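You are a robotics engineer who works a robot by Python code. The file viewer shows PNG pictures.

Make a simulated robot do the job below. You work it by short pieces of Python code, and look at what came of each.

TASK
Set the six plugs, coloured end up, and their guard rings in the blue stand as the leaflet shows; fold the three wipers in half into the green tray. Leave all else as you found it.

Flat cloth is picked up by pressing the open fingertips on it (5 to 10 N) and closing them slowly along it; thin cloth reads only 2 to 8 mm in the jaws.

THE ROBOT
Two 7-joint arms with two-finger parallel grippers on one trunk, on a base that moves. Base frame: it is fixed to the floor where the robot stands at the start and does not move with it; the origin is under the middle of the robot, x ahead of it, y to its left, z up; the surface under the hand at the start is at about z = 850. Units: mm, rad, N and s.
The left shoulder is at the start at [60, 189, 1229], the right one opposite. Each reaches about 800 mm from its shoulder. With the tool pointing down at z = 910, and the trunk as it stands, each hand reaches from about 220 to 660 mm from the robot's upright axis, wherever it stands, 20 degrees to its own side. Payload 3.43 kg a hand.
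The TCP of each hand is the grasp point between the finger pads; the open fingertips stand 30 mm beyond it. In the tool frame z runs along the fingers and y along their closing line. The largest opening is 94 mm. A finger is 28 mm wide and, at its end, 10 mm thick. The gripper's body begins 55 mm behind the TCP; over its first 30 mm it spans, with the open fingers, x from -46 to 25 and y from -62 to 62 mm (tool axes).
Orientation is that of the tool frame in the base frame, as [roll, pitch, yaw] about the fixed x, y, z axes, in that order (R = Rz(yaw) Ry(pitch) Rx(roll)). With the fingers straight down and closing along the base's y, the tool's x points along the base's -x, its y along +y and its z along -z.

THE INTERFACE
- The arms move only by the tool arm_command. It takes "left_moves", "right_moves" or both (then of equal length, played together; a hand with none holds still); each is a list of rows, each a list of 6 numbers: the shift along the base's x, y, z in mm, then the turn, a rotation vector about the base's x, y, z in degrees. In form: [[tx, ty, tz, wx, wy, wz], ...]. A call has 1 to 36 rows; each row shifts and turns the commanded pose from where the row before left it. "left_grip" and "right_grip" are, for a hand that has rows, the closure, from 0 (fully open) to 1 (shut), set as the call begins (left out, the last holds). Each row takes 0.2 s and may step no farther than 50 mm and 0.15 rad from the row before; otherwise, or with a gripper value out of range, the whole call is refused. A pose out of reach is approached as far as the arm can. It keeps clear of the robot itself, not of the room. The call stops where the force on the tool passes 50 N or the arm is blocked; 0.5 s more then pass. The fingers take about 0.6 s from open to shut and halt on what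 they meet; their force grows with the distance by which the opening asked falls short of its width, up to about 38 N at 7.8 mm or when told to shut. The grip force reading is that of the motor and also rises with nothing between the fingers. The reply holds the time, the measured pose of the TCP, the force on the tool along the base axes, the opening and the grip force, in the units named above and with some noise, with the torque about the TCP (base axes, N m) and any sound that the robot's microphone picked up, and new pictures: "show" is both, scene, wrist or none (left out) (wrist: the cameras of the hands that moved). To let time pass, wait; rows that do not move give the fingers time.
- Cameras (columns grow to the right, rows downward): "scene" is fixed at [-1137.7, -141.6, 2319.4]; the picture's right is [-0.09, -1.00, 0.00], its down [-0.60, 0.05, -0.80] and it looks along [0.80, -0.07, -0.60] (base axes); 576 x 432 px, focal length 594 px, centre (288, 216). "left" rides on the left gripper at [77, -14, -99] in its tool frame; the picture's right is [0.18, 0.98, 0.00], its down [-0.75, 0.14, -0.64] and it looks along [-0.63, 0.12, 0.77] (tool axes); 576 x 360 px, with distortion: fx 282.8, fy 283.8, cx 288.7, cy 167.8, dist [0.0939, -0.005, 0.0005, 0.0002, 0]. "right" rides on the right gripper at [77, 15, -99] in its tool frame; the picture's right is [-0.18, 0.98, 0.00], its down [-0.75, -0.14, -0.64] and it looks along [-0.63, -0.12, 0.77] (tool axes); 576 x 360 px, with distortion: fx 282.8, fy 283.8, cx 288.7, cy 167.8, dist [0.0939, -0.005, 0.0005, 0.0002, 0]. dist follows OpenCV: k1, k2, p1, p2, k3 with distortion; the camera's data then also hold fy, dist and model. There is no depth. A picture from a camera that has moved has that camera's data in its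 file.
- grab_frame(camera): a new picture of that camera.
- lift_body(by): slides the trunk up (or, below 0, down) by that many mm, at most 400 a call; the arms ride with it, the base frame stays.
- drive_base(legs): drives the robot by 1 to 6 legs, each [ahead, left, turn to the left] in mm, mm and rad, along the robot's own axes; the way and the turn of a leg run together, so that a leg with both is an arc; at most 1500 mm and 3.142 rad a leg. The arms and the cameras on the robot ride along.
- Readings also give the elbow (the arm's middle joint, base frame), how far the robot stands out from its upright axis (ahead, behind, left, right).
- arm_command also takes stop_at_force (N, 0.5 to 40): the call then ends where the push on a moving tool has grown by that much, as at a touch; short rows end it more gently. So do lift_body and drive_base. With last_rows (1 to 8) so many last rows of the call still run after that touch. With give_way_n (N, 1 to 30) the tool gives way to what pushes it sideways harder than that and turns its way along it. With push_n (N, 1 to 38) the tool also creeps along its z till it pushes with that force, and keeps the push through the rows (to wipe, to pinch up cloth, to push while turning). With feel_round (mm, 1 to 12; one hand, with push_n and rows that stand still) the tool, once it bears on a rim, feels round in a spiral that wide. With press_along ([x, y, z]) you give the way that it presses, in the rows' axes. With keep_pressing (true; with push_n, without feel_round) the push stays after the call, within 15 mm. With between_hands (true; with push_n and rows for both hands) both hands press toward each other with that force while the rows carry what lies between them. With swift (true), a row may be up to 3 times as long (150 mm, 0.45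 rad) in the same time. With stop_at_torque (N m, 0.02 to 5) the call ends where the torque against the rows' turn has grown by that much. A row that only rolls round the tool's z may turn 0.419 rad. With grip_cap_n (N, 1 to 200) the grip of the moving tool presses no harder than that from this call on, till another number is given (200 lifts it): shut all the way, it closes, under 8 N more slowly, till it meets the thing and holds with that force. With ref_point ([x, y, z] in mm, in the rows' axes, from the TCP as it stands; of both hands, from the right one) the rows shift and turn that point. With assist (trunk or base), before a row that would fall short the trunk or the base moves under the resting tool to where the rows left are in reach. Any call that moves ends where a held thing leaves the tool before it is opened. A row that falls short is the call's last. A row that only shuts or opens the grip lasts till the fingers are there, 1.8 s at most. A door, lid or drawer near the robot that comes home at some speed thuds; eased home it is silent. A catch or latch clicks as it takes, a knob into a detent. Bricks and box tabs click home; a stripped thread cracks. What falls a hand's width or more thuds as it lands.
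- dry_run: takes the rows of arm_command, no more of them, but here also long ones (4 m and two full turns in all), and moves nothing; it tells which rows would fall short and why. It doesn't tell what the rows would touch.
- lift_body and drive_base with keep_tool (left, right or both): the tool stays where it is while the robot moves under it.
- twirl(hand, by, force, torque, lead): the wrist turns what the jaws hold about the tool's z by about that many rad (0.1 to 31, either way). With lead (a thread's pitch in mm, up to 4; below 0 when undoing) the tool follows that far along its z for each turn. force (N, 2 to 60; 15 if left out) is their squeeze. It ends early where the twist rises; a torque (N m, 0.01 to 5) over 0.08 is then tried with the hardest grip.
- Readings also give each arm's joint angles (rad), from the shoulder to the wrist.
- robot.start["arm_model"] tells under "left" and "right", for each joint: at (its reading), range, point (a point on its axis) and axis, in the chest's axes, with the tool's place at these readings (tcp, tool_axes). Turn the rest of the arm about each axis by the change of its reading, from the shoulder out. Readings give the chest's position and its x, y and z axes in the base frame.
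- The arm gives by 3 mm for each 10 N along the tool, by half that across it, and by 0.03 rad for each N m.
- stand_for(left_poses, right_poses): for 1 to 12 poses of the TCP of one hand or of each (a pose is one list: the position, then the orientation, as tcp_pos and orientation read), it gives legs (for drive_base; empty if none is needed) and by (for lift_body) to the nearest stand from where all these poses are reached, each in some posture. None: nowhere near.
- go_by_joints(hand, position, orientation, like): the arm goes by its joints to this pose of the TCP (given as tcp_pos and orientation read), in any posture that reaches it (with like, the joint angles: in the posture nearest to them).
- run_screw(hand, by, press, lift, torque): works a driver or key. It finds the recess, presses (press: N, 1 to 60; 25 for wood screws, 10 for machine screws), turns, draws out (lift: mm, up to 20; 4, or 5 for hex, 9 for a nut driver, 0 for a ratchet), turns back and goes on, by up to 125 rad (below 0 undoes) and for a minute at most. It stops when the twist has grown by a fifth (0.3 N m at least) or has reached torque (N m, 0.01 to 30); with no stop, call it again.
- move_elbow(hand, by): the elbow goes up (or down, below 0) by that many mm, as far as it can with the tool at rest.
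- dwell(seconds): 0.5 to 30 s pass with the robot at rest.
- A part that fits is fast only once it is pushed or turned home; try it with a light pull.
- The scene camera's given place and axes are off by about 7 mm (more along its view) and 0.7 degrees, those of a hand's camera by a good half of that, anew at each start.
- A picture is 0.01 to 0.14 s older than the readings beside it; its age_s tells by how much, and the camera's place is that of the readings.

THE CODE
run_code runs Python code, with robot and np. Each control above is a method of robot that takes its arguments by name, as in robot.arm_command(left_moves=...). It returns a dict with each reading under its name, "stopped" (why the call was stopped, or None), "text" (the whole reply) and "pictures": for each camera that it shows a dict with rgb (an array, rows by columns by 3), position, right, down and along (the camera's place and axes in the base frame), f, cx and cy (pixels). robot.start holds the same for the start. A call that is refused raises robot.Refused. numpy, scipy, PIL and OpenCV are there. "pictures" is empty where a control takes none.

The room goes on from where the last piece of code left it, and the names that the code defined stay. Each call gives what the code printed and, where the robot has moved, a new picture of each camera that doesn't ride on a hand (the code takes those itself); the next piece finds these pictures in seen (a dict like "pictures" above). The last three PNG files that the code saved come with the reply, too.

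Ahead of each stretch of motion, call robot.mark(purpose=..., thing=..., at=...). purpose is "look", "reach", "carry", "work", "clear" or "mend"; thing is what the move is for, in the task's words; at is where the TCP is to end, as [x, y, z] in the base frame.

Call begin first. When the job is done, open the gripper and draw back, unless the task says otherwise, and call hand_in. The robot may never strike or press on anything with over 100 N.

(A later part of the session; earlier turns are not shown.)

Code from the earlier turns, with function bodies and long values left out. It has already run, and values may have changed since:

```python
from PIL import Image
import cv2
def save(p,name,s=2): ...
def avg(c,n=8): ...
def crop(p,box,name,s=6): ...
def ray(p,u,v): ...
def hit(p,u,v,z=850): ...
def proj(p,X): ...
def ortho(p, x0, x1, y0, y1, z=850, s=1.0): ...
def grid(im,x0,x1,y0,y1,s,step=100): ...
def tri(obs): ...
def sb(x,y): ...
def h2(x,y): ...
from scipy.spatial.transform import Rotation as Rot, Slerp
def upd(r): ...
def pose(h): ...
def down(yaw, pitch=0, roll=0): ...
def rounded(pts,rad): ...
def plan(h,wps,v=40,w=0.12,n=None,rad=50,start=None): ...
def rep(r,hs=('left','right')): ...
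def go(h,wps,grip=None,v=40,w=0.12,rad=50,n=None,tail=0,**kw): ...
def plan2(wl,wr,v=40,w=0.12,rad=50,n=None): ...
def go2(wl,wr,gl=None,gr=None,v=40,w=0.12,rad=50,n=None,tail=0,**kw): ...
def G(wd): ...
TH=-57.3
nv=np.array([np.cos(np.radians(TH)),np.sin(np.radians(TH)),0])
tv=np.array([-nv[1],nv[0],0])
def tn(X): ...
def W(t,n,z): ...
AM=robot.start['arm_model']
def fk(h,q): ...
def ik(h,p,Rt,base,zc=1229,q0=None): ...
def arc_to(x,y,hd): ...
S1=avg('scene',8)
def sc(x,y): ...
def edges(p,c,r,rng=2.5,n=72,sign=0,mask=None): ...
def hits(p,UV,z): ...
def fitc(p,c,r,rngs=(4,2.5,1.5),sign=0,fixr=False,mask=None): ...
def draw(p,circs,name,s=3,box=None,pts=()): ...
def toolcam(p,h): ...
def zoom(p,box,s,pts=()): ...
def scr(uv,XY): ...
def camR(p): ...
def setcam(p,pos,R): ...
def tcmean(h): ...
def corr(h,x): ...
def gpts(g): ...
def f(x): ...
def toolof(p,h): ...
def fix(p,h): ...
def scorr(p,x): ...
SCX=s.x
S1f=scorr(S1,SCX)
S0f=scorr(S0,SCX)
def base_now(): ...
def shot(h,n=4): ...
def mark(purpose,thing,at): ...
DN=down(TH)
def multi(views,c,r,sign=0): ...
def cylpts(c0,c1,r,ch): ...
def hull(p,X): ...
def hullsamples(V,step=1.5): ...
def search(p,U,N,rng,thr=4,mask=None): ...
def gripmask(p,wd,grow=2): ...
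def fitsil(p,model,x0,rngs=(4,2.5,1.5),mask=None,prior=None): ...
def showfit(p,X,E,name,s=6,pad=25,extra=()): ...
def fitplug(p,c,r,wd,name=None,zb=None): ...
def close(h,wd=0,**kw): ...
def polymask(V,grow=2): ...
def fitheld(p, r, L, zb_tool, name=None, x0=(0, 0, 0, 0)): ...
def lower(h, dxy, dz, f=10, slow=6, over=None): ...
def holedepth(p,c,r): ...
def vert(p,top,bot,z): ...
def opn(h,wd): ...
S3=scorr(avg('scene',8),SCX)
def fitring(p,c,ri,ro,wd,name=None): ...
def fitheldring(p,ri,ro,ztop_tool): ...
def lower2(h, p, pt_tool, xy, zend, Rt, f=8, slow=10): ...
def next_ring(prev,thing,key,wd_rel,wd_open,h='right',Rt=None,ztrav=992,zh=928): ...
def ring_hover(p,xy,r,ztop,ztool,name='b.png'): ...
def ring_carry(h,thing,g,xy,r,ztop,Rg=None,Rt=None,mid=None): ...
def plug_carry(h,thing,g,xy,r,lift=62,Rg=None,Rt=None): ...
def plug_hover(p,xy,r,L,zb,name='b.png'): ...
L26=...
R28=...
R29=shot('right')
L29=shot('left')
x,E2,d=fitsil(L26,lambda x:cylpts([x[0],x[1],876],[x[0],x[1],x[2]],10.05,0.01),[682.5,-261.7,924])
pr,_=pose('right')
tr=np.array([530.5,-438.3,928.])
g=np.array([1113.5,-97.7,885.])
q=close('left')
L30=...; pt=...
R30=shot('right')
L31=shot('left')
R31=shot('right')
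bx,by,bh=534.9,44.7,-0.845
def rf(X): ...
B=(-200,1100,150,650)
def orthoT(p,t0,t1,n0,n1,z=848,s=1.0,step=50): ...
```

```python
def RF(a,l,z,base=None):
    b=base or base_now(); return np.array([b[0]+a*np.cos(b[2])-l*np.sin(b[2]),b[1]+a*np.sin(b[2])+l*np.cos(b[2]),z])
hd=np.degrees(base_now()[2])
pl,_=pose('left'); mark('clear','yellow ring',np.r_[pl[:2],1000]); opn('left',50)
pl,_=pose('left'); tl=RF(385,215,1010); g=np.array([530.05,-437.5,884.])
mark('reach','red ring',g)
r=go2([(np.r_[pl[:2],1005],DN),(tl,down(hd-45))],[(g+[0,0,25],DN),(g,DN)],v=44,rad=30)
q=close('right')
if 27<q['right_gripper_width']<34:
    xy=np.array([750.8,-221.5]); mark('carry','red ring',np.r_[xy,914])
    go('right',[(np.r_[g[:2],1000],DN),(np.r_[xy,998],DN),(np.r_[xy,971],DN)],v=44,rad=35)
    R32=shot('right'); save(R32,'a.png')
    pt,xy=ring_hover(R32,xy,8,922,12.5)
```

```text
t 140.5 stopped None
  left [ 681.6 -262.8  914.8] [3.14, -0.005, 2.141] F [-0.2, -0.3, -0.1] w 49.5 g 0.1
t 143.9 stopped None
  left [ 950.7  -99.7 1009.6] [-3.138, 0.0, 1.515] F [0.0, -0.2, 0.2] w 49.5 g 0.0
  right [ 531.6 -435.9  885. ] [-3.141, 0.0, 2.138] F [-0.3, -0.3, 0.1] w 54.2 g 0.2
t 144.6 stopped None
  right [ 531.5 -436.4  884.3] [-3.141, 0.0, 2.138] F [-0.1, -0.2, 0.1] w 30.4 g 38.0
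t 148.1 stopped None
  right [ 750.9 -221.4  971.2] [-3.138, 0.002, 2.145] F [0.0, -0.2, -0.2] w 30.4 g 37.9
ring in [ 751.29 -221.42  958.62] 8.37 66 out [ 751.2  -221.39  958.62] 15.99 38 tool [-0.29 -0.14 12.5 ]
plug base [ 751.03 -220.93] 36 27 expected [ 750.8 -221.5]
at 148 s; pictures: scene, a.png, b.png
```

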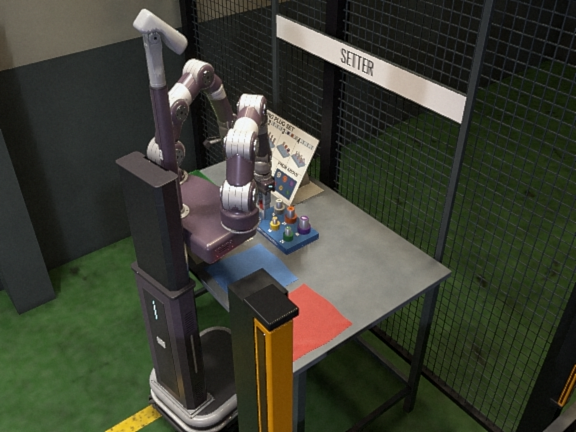

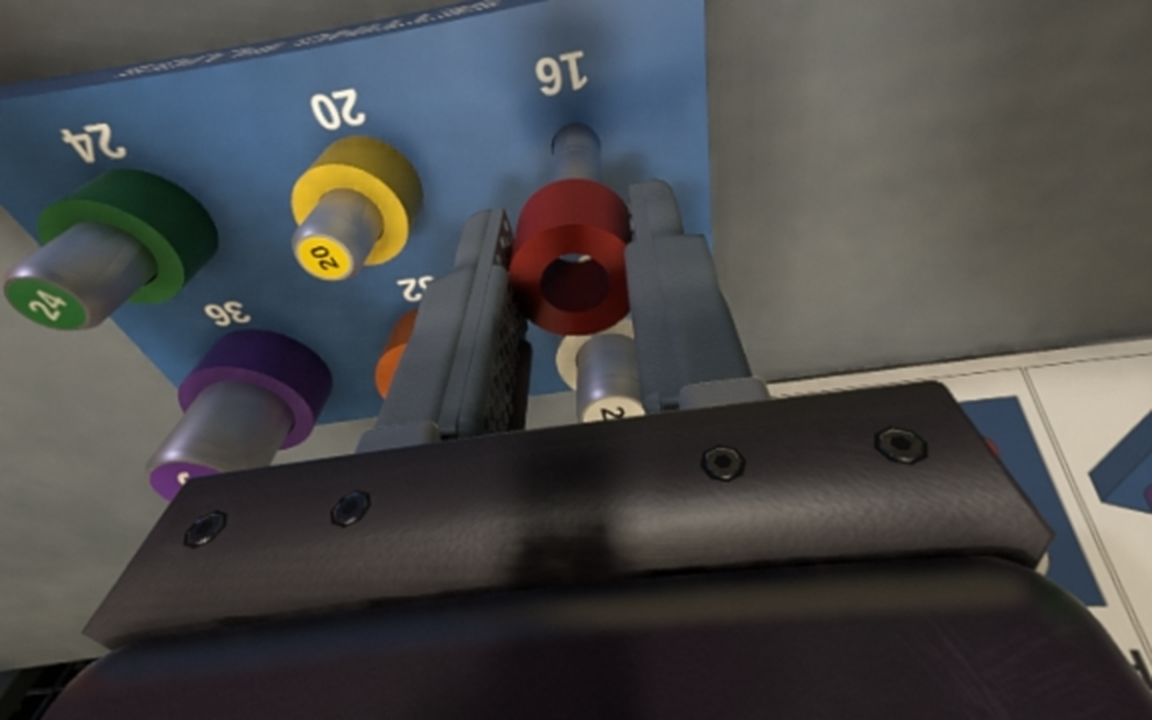

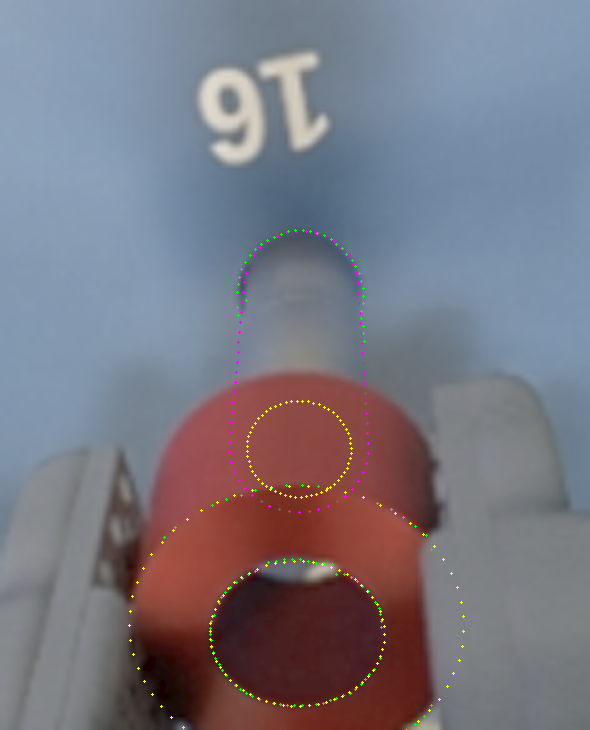

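```python
r=lower2('right',R32,[pt[0],pt[1],35],[750.9,-221.1],906,DN)
R33=shot('right'); save(R33,'a.png'); print(R33['t'])
def baseT(t,n,phi): b=W(t,n,0); return (b[0],b[1],np.radians(TH+phi))
def pair(c,half,ang,z,tilt=0):
    # c: (t,n) of the middle between the fingertips; ang: direction left->right hand, degrees left of +n; z: fingertip height
    # tilt>0: fingers point toward the pair's forward side (90 degrees left of left->right)
    u=Rot.from_euler('z',TH+ang,degrees=True).apply([1,0,0]); C=W(c[0],c[1],z)
    T=Rot.from_rotvec(u*np.radians(tilt))
    Rl=T*down(TH+ang); Rr=T*down(TH+ang+180)
    return (C-half*u-Rl.apply([0,0,30]),Rl),(C+half*u-Rr.apply([0,0,30]),Rr)
def segd(A,B):
    s=np.linspace(0,1,8)[:,None]; f=lambda P:np.vstack([P[i]*(1-s)+P[i+1]*s for i in range(1,len(P)-1)])
    a,b=f(A),f(B); return np.linalg.norm(a[:,None]-b[None],axis=2).min()
def check(nm,prs,base):
    out=[]
    for h,(p,R) in zip(('left','right'),prs):
        q0=np.array(AM[h]['at']); q0[0]=-0.3; q0[6]=-0.5 if h=='left' else 2.0
        best=min((ik(h,p,R,base,q0=np.r_[q0[:6],j]) for j in(-2,0,2)),key=lambda a:round(a[1],1)*10+abs(a[0][4]))
        t,_,pts=fk(h,best[0]); out.append(pts+[t]); print(nm,h,best[0],round(best[1],1),'wrist',np.round(pts[5]))
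    print('   arms apart',round(segd(*out)))
print(tn(pair((880,416),100,0,860,35)[0][1].apply([0,0,1])))
bC=baseT(284,77,45); bT=baseT(492,112,45)
check('cream pinch',pair((588,381),100,0,850),bC)
check('cream up',pair((588,381),100,0,1020),bC)
check('cream up tilt',pair((588,381),100,0,1020,20),bC)
check('tray start',pair((940,416),100,0,1000,30),bT)
check('tray end',pair((835,416),100,0,862,35),bT)
check('tray off',pair((790,416),100,0,960,20),bT)
```

```text
shift [-0.37  0.28] turn [ 0.13 -0.09 -0.24]
t 151.8 stopped stopped in row 16 (right hand): the force on the tool changed by as much as was asked; the commanded pose now lies on the row's line, as far along as the tool got
  right [ 750.5 -221.2  913.4] [3.14, 0.002, 2.136] F [-0.1, 0.4, -0.3] w 30.4 g 38.3
[ 750.8  -221.09  913.28]
[ 0.57  0.   -0.82]
cream pinch left [-0.38  0.72  0.63  1.71 -0.    0.08 -0.41] 0.0 wrist [ 359.   71. -144.]
cream pinch right [-0.26  0.95  0.54  1.12  0.    0.54 -2.1 ] 0.0 wrist [ 501.  -71. -144.]
   arms apart 181
cream up left [-0.38  0.27  0.43  1.97  0.    0.47 -0.41] 0.0 wrist [359.  71.  26.]
cream up right [-0.26  0.55  0.49  1.29  0.    0.81 -2.1 ] 0.0 wrist [501. -71.  26.]
   arms apart 186
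cream up tilt left [-0.62  0.09  0.74  1.88 -0.76  0.51  0.52] 0.0 wrist [302.  14.  12.]
cream up tilt right [-0.16  0.23  0.84  1.38  0.49  0.44 -2.62] 0.0 wrist [ 444. -127.   12.]
   arms apart 186
tray start left [-0.3   0.11  1.01  1.52 -1.13  0.51  0.53] 0.0 wrist [378.  89. -26.]
tray start right [-0.29  0.64  0.69  0.97  0.61  0.43 -2.57] 0.0 wrist [519. -52. -25.]
   arms apart 187
tray end left [-0.67  0.36  1.44  1.11 -1.35  0.62  1.16] 0.0 wrist [ 291.    3. -175.]
tray end right [-0.13  0.77  0.84  1.25 -1.05 -0.42 -1.12] 0.0 wrist [ 433. -138. -175.]
   arms apart 197
tray off left [-0.64  0.1   1.05  1.65 -0.88  0.46  0.67] 0.0 wrist [298.  10. -48.]
tray off right [-0.15  0.27  1.07  1.2   0.6   0.37 -2.74] 0.0 wrist [ 440. -132.  -48.]
   arms apart 189
at 152 s; pictures: scene, a.png
```

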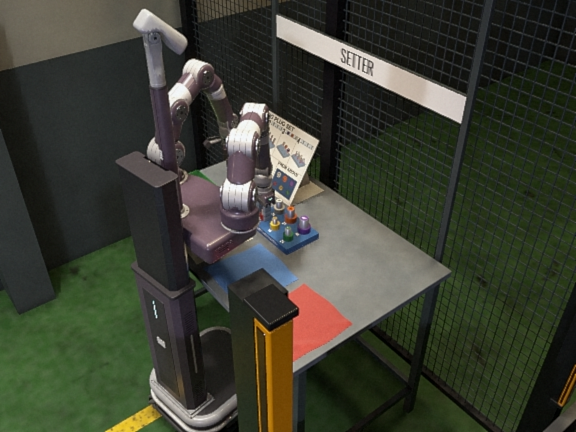

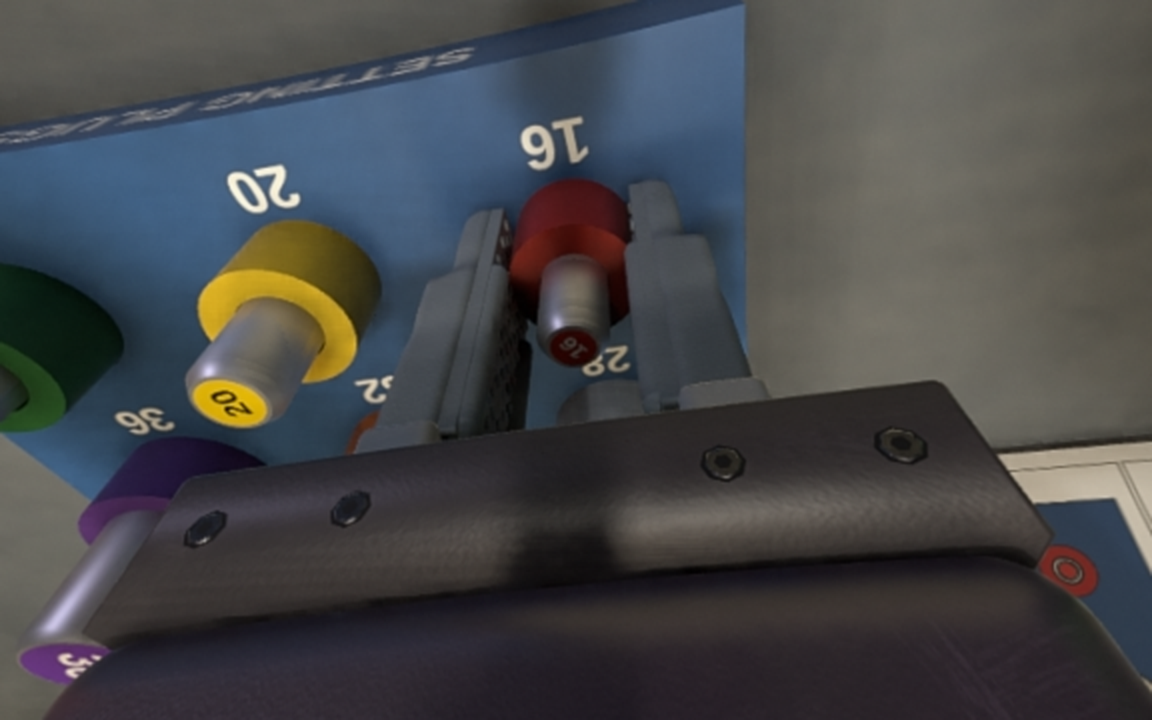

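```python
def pair(c,half,ang,z,tilt=0):
    u=Rot.from_euler('z',TH+ang,degrees=True).apply([1,0,0]); C=W(c[0],c[1],z)
    R=Rot.from_rotvec(u*np.radians(tilt))*down(TH+ang)
    return (C-half*u-R.apply([0,0,30]),R),(C+half*u-R.apply([0,0,30]),R)
def seq(items,base,q=None):
    q=q or {'left':np.array([-.38,.5,.5,1.8,0,.3,-.41]),'right':np.array([-.26,.7,.5,1.2,0,.7,1.04])}
    for nm,prs in items:
        o=[]
        for h,(p,R) in zip(('left','right'),prs):
            q[h],e=ik(h,p,R,base,q0=q[h]); t,_,pts=fk(h,q[h]); o.append(pts+[t]); print(nm,h,q[h],round(e,1))
        print('    apart',round(segd(*o)))
    return q
bC=baseT(588-315,381-315,45); bT=baseT(485,105,45)
q=seq([('hover',pair((588,381),102,0,980)),('pinch',pair((588,381),102,0,850)),('up',pair((588,381),102,0,1015)),('up tilt',pair((588,381),102,0,1015,15))],bC)
q=seq([('start',pair((945,416),102,0,1000,15)),('mid',pair((900,416),102,0,920,25)),('end',pair((840,416),102,0,862,35)),('off',pair((790,416),102,0,960,20))],bT,q)
pr,_=pose('right'); pl,_=pose('left'); Rr=down(hd-45)
wl=[(pl+[0,0,0.1],None),(RF(373,72,1010),Rr)]; wr=[(np.r_[pr[:2],1000],DN),(RF(517,-72,1010),Rr)]
a,b=plan2(wl,wr,v=36,rad=30); print(len(a),robot.dry_run(left_moves=a,right_moves=b)['text'])
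```

```text
hover left [-0.36  0.39  0.48  1.89  0.    0.38 -0.43] 0.0
hover right [-0.25  0.69  0.48  1.2   0.    0.78  1.03] 0.0
    apart 190
pinch left [-0.36  0.75  0.59  1.69 -0.    0.12 -0.43] 0.0
pinch right [-0.25  1.    0.51  1.04  0.    0.59  1.03] 0.0
    apart 186
up left [-0.36  0.31  0.43  1.92  0.    0.48 -0.43] 0.0
up right [-0.25  0.63  0.44  1.23  0.    0.84  1.03] 0.0
    apart 188
up tilt left [-0.53  0.14  0.69  1.84 -0.59  0.47  0.27] 0.0
up tilt right [-0.17  0.42  0.62  1.38  0.31  0.52  0.71] 0.0
    apart 189
start left [-0.15  0.38  0.56  1.66 -0.52  0.43 -0.17] 0.0
start right [-0.33  0.99  0.28  0.83  0.16  0.82  1.02] 0.0
    apart 189
mid left [-0.35  0.22  1.23  1.29 -1.11  0.44  0.6 ] 0.0
mid right [-0.26  0.76  0.79  0.88  0.59  0.4   0.53] 0.0
    apart 193
end left [-0.64  0.34  1.5   1.03 -1.32  0.63  1.08] 0.0
end right [-0.13  0.57  1.59  0.3   1.16  0.39 -0.12] 0.0
    apart 188
off left [-0.62  0.04  1.15  1.54 -0.8   0.49  0.57] 0.0
off right [-0.14  0.15  1.43  0.78  0.42  0.53  0.59] 0.0
    apart 185
10 every row is in reach
at 152 s; pictures: scene
```

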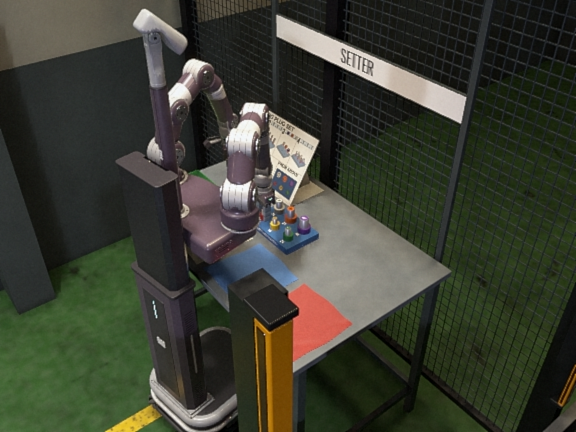

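```python
pr,_=pose('right'); mark('clear','red ring',RF(517,-72,1010)); opn('right',48)
pr,_=pose('right')
r=go('right',[(np.r_[pr[:2],1005],DN),(RF(517,-72,1010),Rr)],grip=G(56),v=40,rad=25)
S4=scorr(avg('scene',8),SCX); crop(S4,(245,180,345,270),'c.png',9)
leg=arc_to(*bC); print(leg)
mark('reach','cream wiper',W(588,483,1010))
r=upd(robot.drive_base(legs=[leg])); rep(r); print(r['robot x, y, heading'],bC)
L34=shot('left'); R34=shot('right'); save(L34,'a.png'); save(R34,'b.png')
```

```text
t 152.4 stopped None
  right [ 750.6 -221.4  913.7] [3.14, 0.002, 2.136] F [-0.1, 0.0, 0.1] w 48.4 g 0.2
t 154.9 stopped None
  right [ 824.3 -390.1 1009.5] [-3.14, -0.003, 1.514] F [-1.2, -0.4, -1.8] w 56.6 g 0.1
[-260.73136315782796, -97.0399413048932, 0.6303245020046973]
t 157.1 stopped None
  left [ 688.1  220.9 1008.5] [-3.136, -0.002, 2.133] F [0.2, -0.4, -0.3] w 49.5 g 0.0
  right [ 752.6  -90.1 1008. ] [-3.138, -0.005, 2.133] F [-0.7, -1.3, -2.0] w 56.6 g 0.0
[258.2, 91.9, -0.225] (np.float64(265.3883046225938), np.float64(91.94589588200964), np.float64(-0.21467549799530247))
at 157 s; pictures: scene, c.png, a.png, b.png
```

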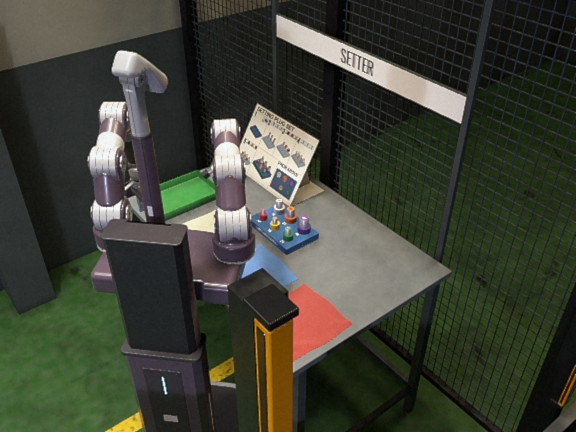

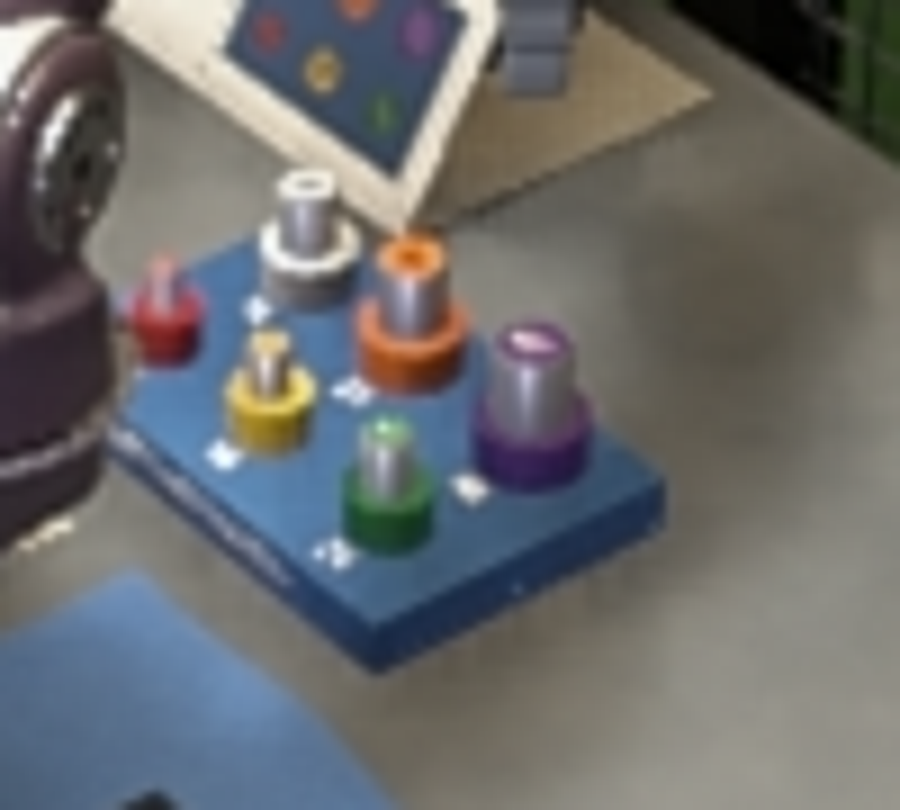

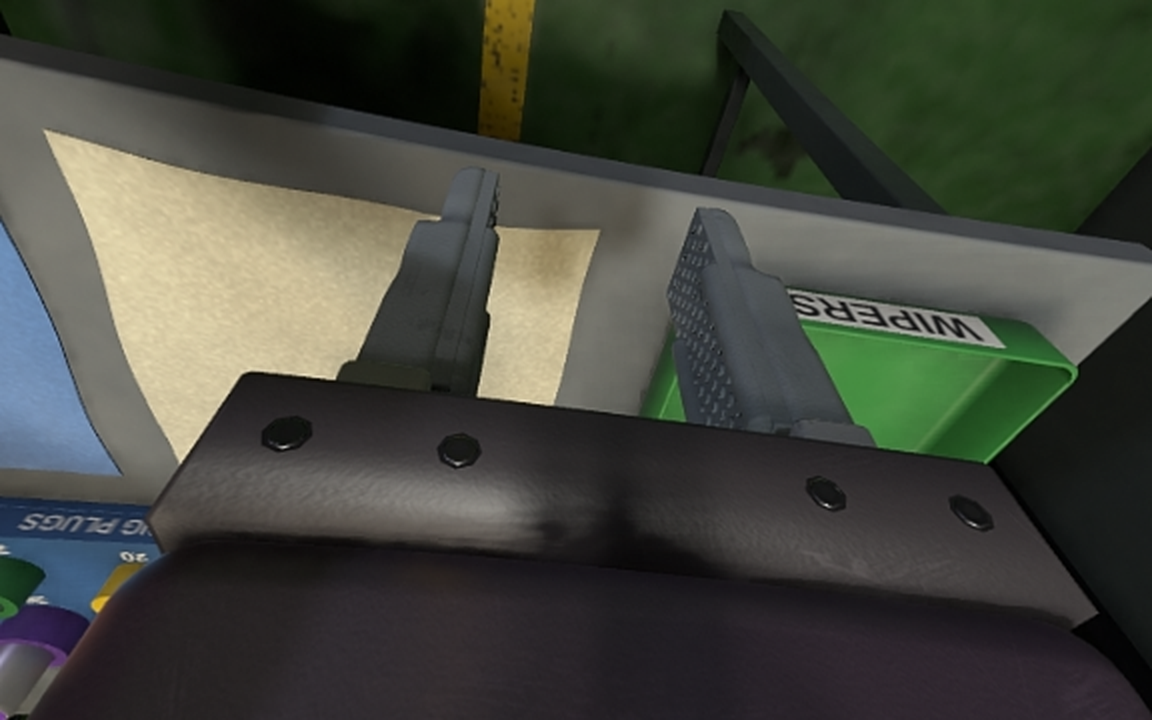

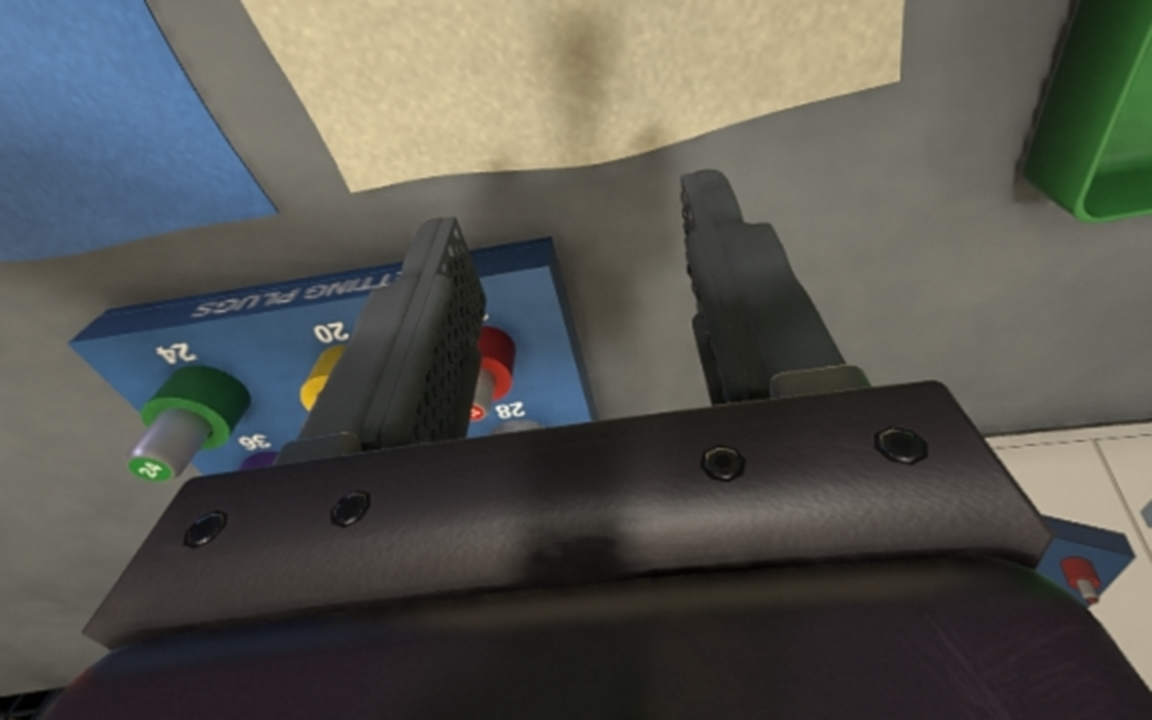

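```python
ZC=848.5
def T2(p,x,y,z=None): return tn(hit(p,*h2(x,y),ZC if z is None else z))
print('left near corners',T2(L34,45,129),T2(L34,599,230),'blue far',T2(L34,122,476))
print('right far corners',T2(R34,351,192),T2(R34,900,81),'blue far',T2(R34,277,212))
print('stand corners R',T2(R34,68,343,876),T2(R34,548,265,876))
print('tray L',[T2(L34,1076,374,z) for z in(880,890)],T2(L34,1030,322,848),'R',[T2(R34,1080,218,z) for z in(880,890)],T2(R34,1026,172,848))
def orthoM(p,B,s,wd,z=None,step=50):
    q=dict(p); im=p['rgb'].copy(); im[gripmask(p,wd,0)]//=4; q['rgb']=im; return orthoT(q,*B,z=z or ZC,s=s,step=step)
B=(380,1030,200,620)
Image.fromarray(np.vstack([orthoM(R34,B,1.6,56)[:330],orthoM(L34,B,1.6,50)[150:]])).save('a.png')
S5=scorr(avg('scene',8),SCX); crop(S5,(135,160,245,240),'b.png',9)
```

```text
left near corners [470.39 250.93 848.5 ] [717.6 253.8 848.5] blue far [422.94 509.31 848.5 ]
right far corners [467.8  507.28 848.5 ] [717.72 507.83 848.5 ] blue far [427.94 510.75 848.5 ]
stand corners R [308.32 548.99 876.  ] [557.04 548.76 876.  ]
tray L [array([976.43, 280.15, 880.  ]), array([963.6 , 272.76, 890.  ])] [967.08 272.35 848.  ] R [array([782.97, 569.75, 880.  ]), array([775.  , 562.64, 890.  ])] [778.39 562.12 848.  ]
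at 157 s; pictures: a.png, b.png
```

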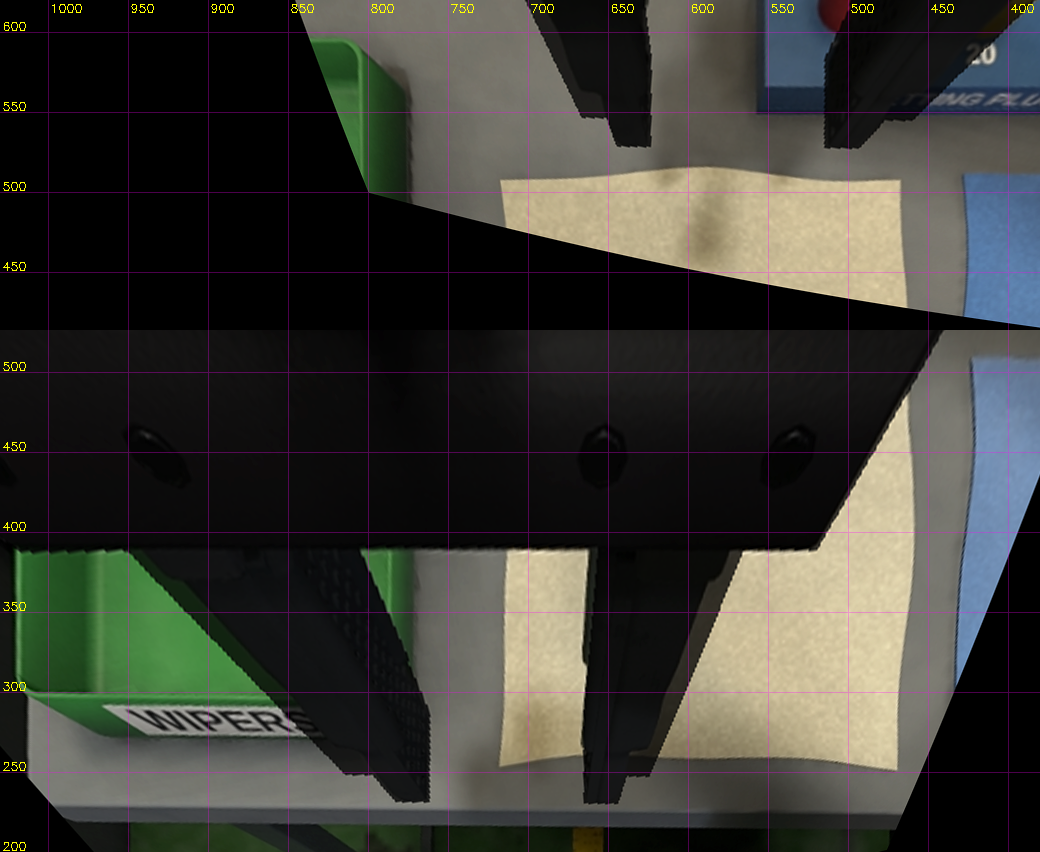

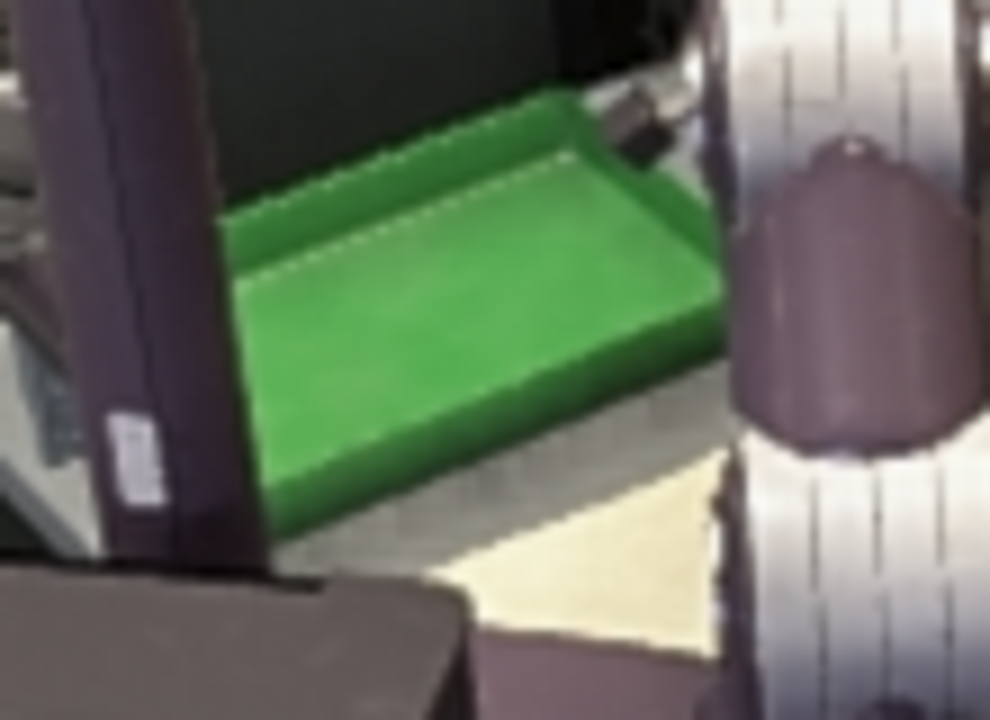

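```python
PL,PR=pair((591.5,387),104,0,858)
UL,UR=pair((591.5,387),104,0,905)
a,b=plan2([UL,PL],[UR,PR],v=36,rad=40); d=robot.dry_run(left_moves=a,right_moves=b); print(d['text'])
if 'every row' in d['text']:
    mark('reach','cream wiper',PR[0]-[0,0,9])
    r=go2([UL,PL],[UR,PR],gl=G(52),gr=G(52),v=36,rad=40)
    L35=shot('left'); R35=shot('right'); print(tn(L35['t']),tn(R35['t']))
    Z=[[0.]*6]
    mark('work','cream wiper',PR[0]-[0,0,9])
    r=upd(robot.arm_command(left_moves=Z*7,right_moves=Z*7,push_n=7)); rep(r); print(r['left_wrist_torque'],r['right_wrist_torque'])
    L36=shot('left'); R36=shot('right'); save(L36,'a.png'); save(R36,'b.png'); print(tn(L36['t']),tn(R36['t']))
```

```text
every row is in reach
t 159.9 stopped None
  left [648.   80.9 888.9] [3.14, 0.002, 2.141] F [0.2, -0.4, 0.2] w 52.6 g 0.2
  right [760.4 -93.2 889.4] [3.138, 0.0, 2.142] F [-0.7, -1.0, -1.8] w 52.6 g 0.0
[588.97 281.82 888.86] [589.93 489.41 889.2 ]
t 161.8 stopped None
  left [648.2  80.7 881.1] [3.14, 0.002, 2.143] F [-1.4, -1.3, 8.6] w 51.9 g 0.0
  right [760.2 -93.3 882.5] [3.138, 0.004, 2.142] F [-1.7, -0.4, 5.7] w 52.6 g 0.1
[0.09, 0.06, 0.01] [0.13, -0.13, 0.0]
[589.19 281.98 881.06] [589.81 489.11 882.45]
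at 162 s; pictures: scene, a.png, b.png
```

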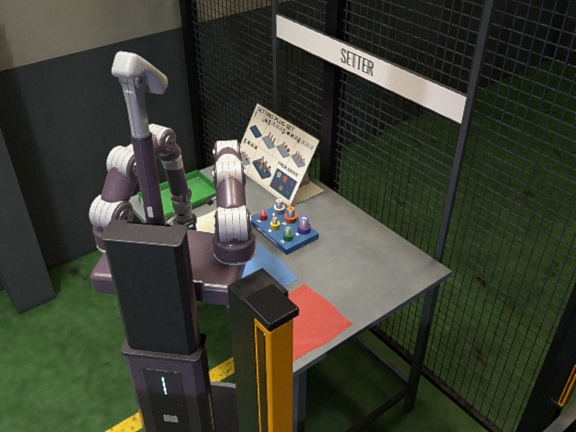

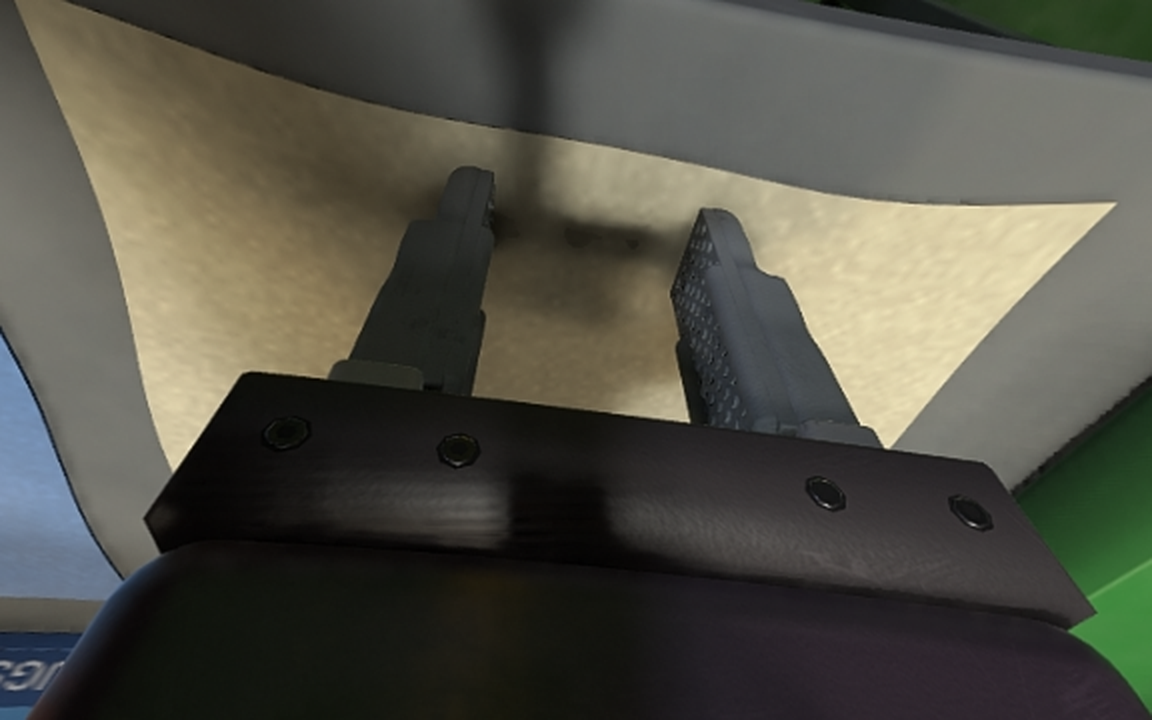

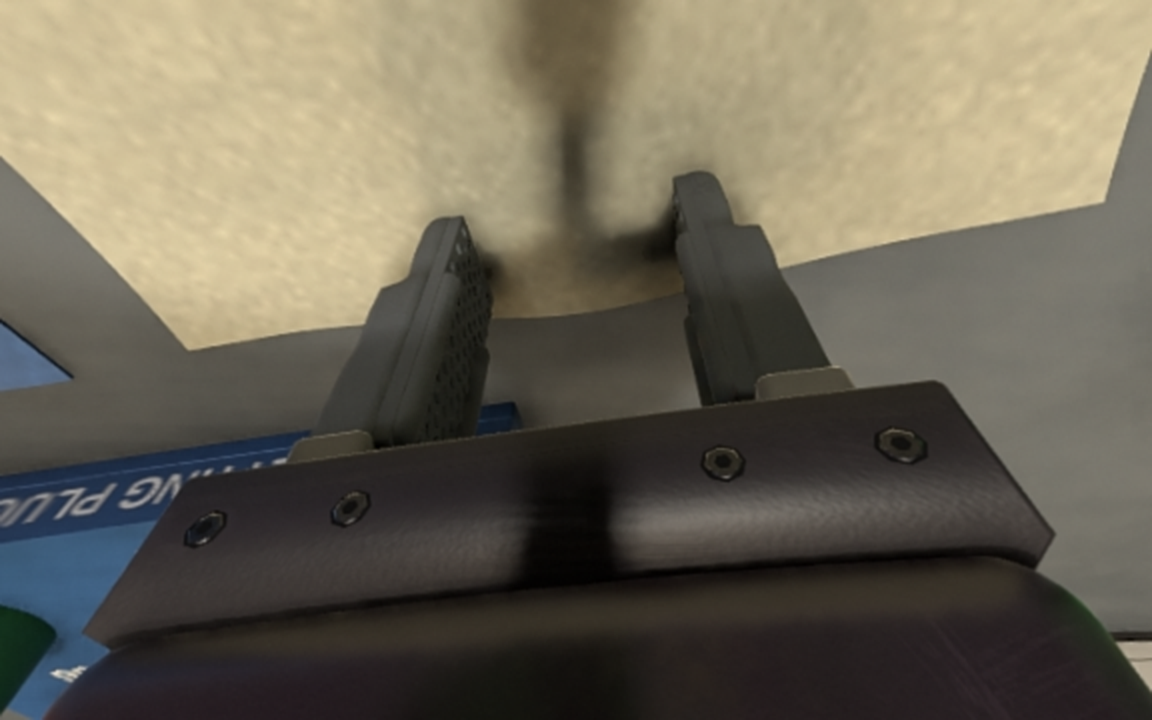

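```python
print('L',T2(L36,1116,203,850),T2(L36,15,0,850),'R',T2(R36,189,350,850),T2(R36,1105,202,850))
r=upd(robot.arm_command(left_moves=Z*12,right_moves=Z*12,left_grip=1.0,right_grip=1.0,push_n=7,grip_cap_n=7.5)); rep(r)
L37=shot('left'); R37=shot('right'); save(L37,'a.png'); save(R37,'b.png'); print(tn(L37['t']),tn(R37['t']))
```

```text
L [712.46 252.31 850.  ] [471.97 253.39 850.  ] R [469.85 504.67 850.  ] [716.75 504.79 850.  ]
t 168.4 stopped None
  left [648.3  80.4 881.2] [3.142, 0.0, 2.141] F [0.5, 0.2, 4.7] w 2.3 g 20.0
  right [761.6 -92.7 882.4] [3.14, 0.004, 2.143] F [-1.0, -0.9, 6.9] w 2.3 g 17.5
[589.03 282.33 880.96] [591.04 489.49 882.38]
at 168 s; pictures: scene, a.png, b.png
```

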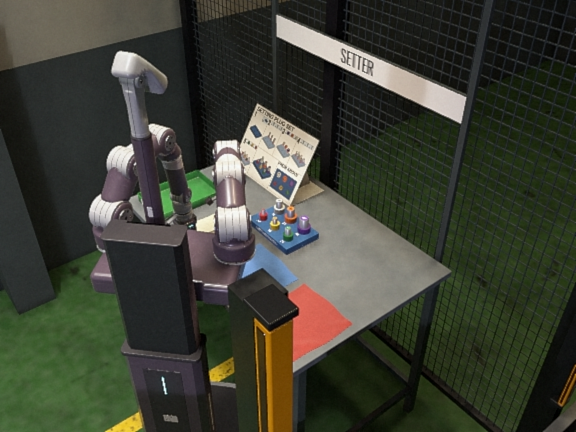

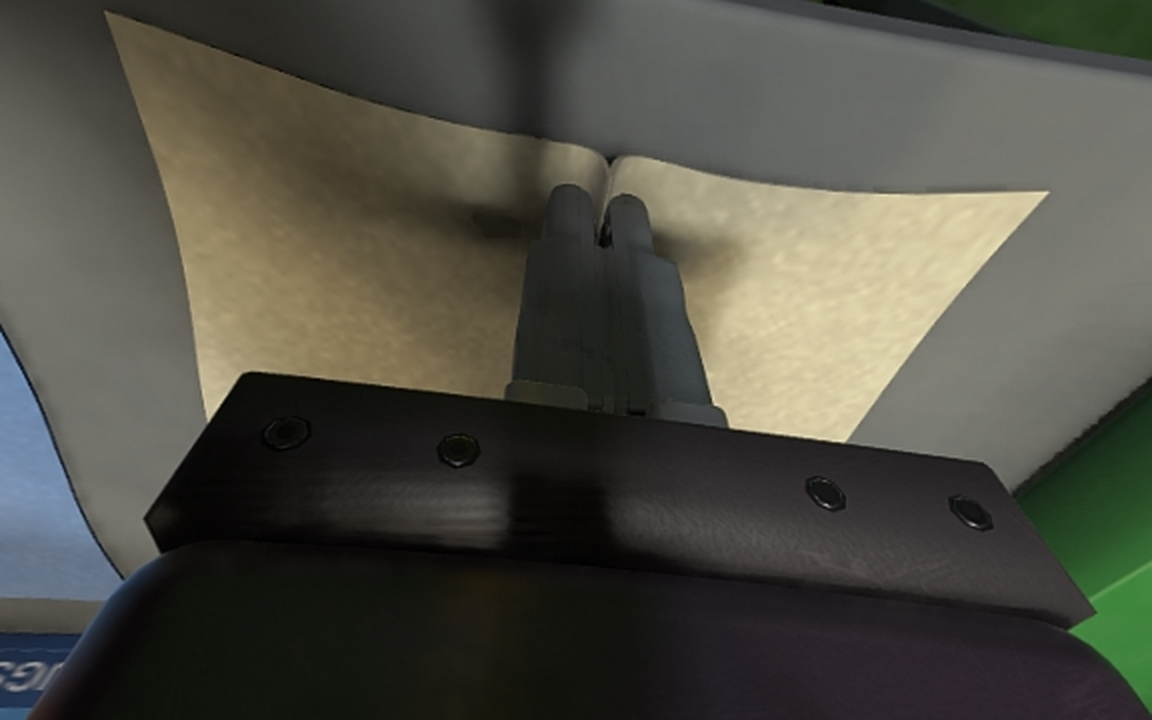

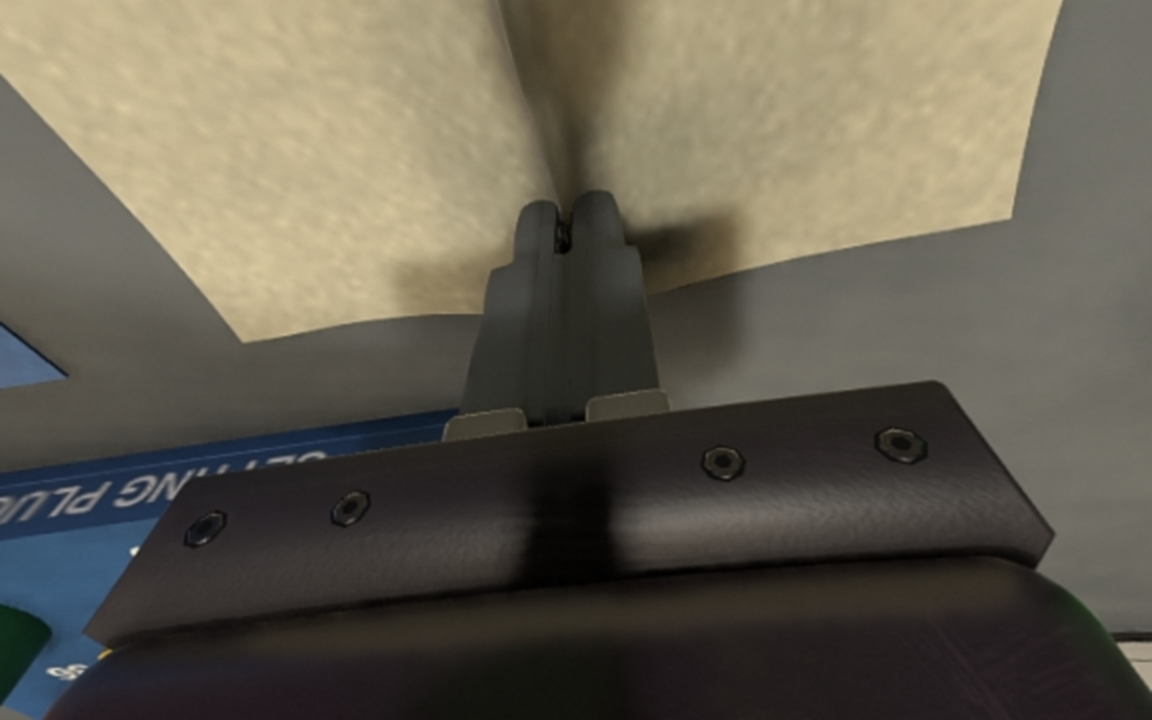

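```python
print('L',T2(L37,1049,192,850),T2(L37,104,11,850),'R',T2(R37,243,342,850),T2(R37,1012,217,850))
def moveboth(steps,**kw):
    rows=[[float(x) for x in s] for s in steps]
    r=upd(robot.arm_command(left_moves=rows,right_moves=rows,**kw)); rep(r); return r
mark('work','cream wiper',R37['t']+[0,0,150])
prof=np.array([4,8,12,16,18,18,18,18,16,12,8,4.])
r=moveboth([[0,0,d,0,0,0] for d in prof]+Z*2,grip_cap_n=30)
L38=shot('left'); R38=shot('right'); save(L38,'a.png'); save(R38,'b.png'); print(tn(L38['t']),tn(R38['t']))
S6=scorr(avg('scene',8),SCX); crop(S6,(150,150,260,250),'c.png',8)
```

```text
L [695.32 252.35 850.  ] [486.47 251.76 850.  ] R [487.36 505.53 850.  ] [698.58 504.54 850.  ]
t 171.3 stopped None
  left [ 648.4   80.1 1031.5] [-3.14, 0.0, 2.139] F [0.2, -0.7, -0.1] w 2.3 g 38.1
  right [ 760.7  -93.6 1029.9] [-3.141, 0.003, 2.143] F [-0.8, -0.7, -2.1] w 2.3 g 38.1
[ 589.03  282.35 1031.02] [ 589.89  489.75 1029.71]
at 172 s; pictures: scene, a.png, b.png, c.png
```

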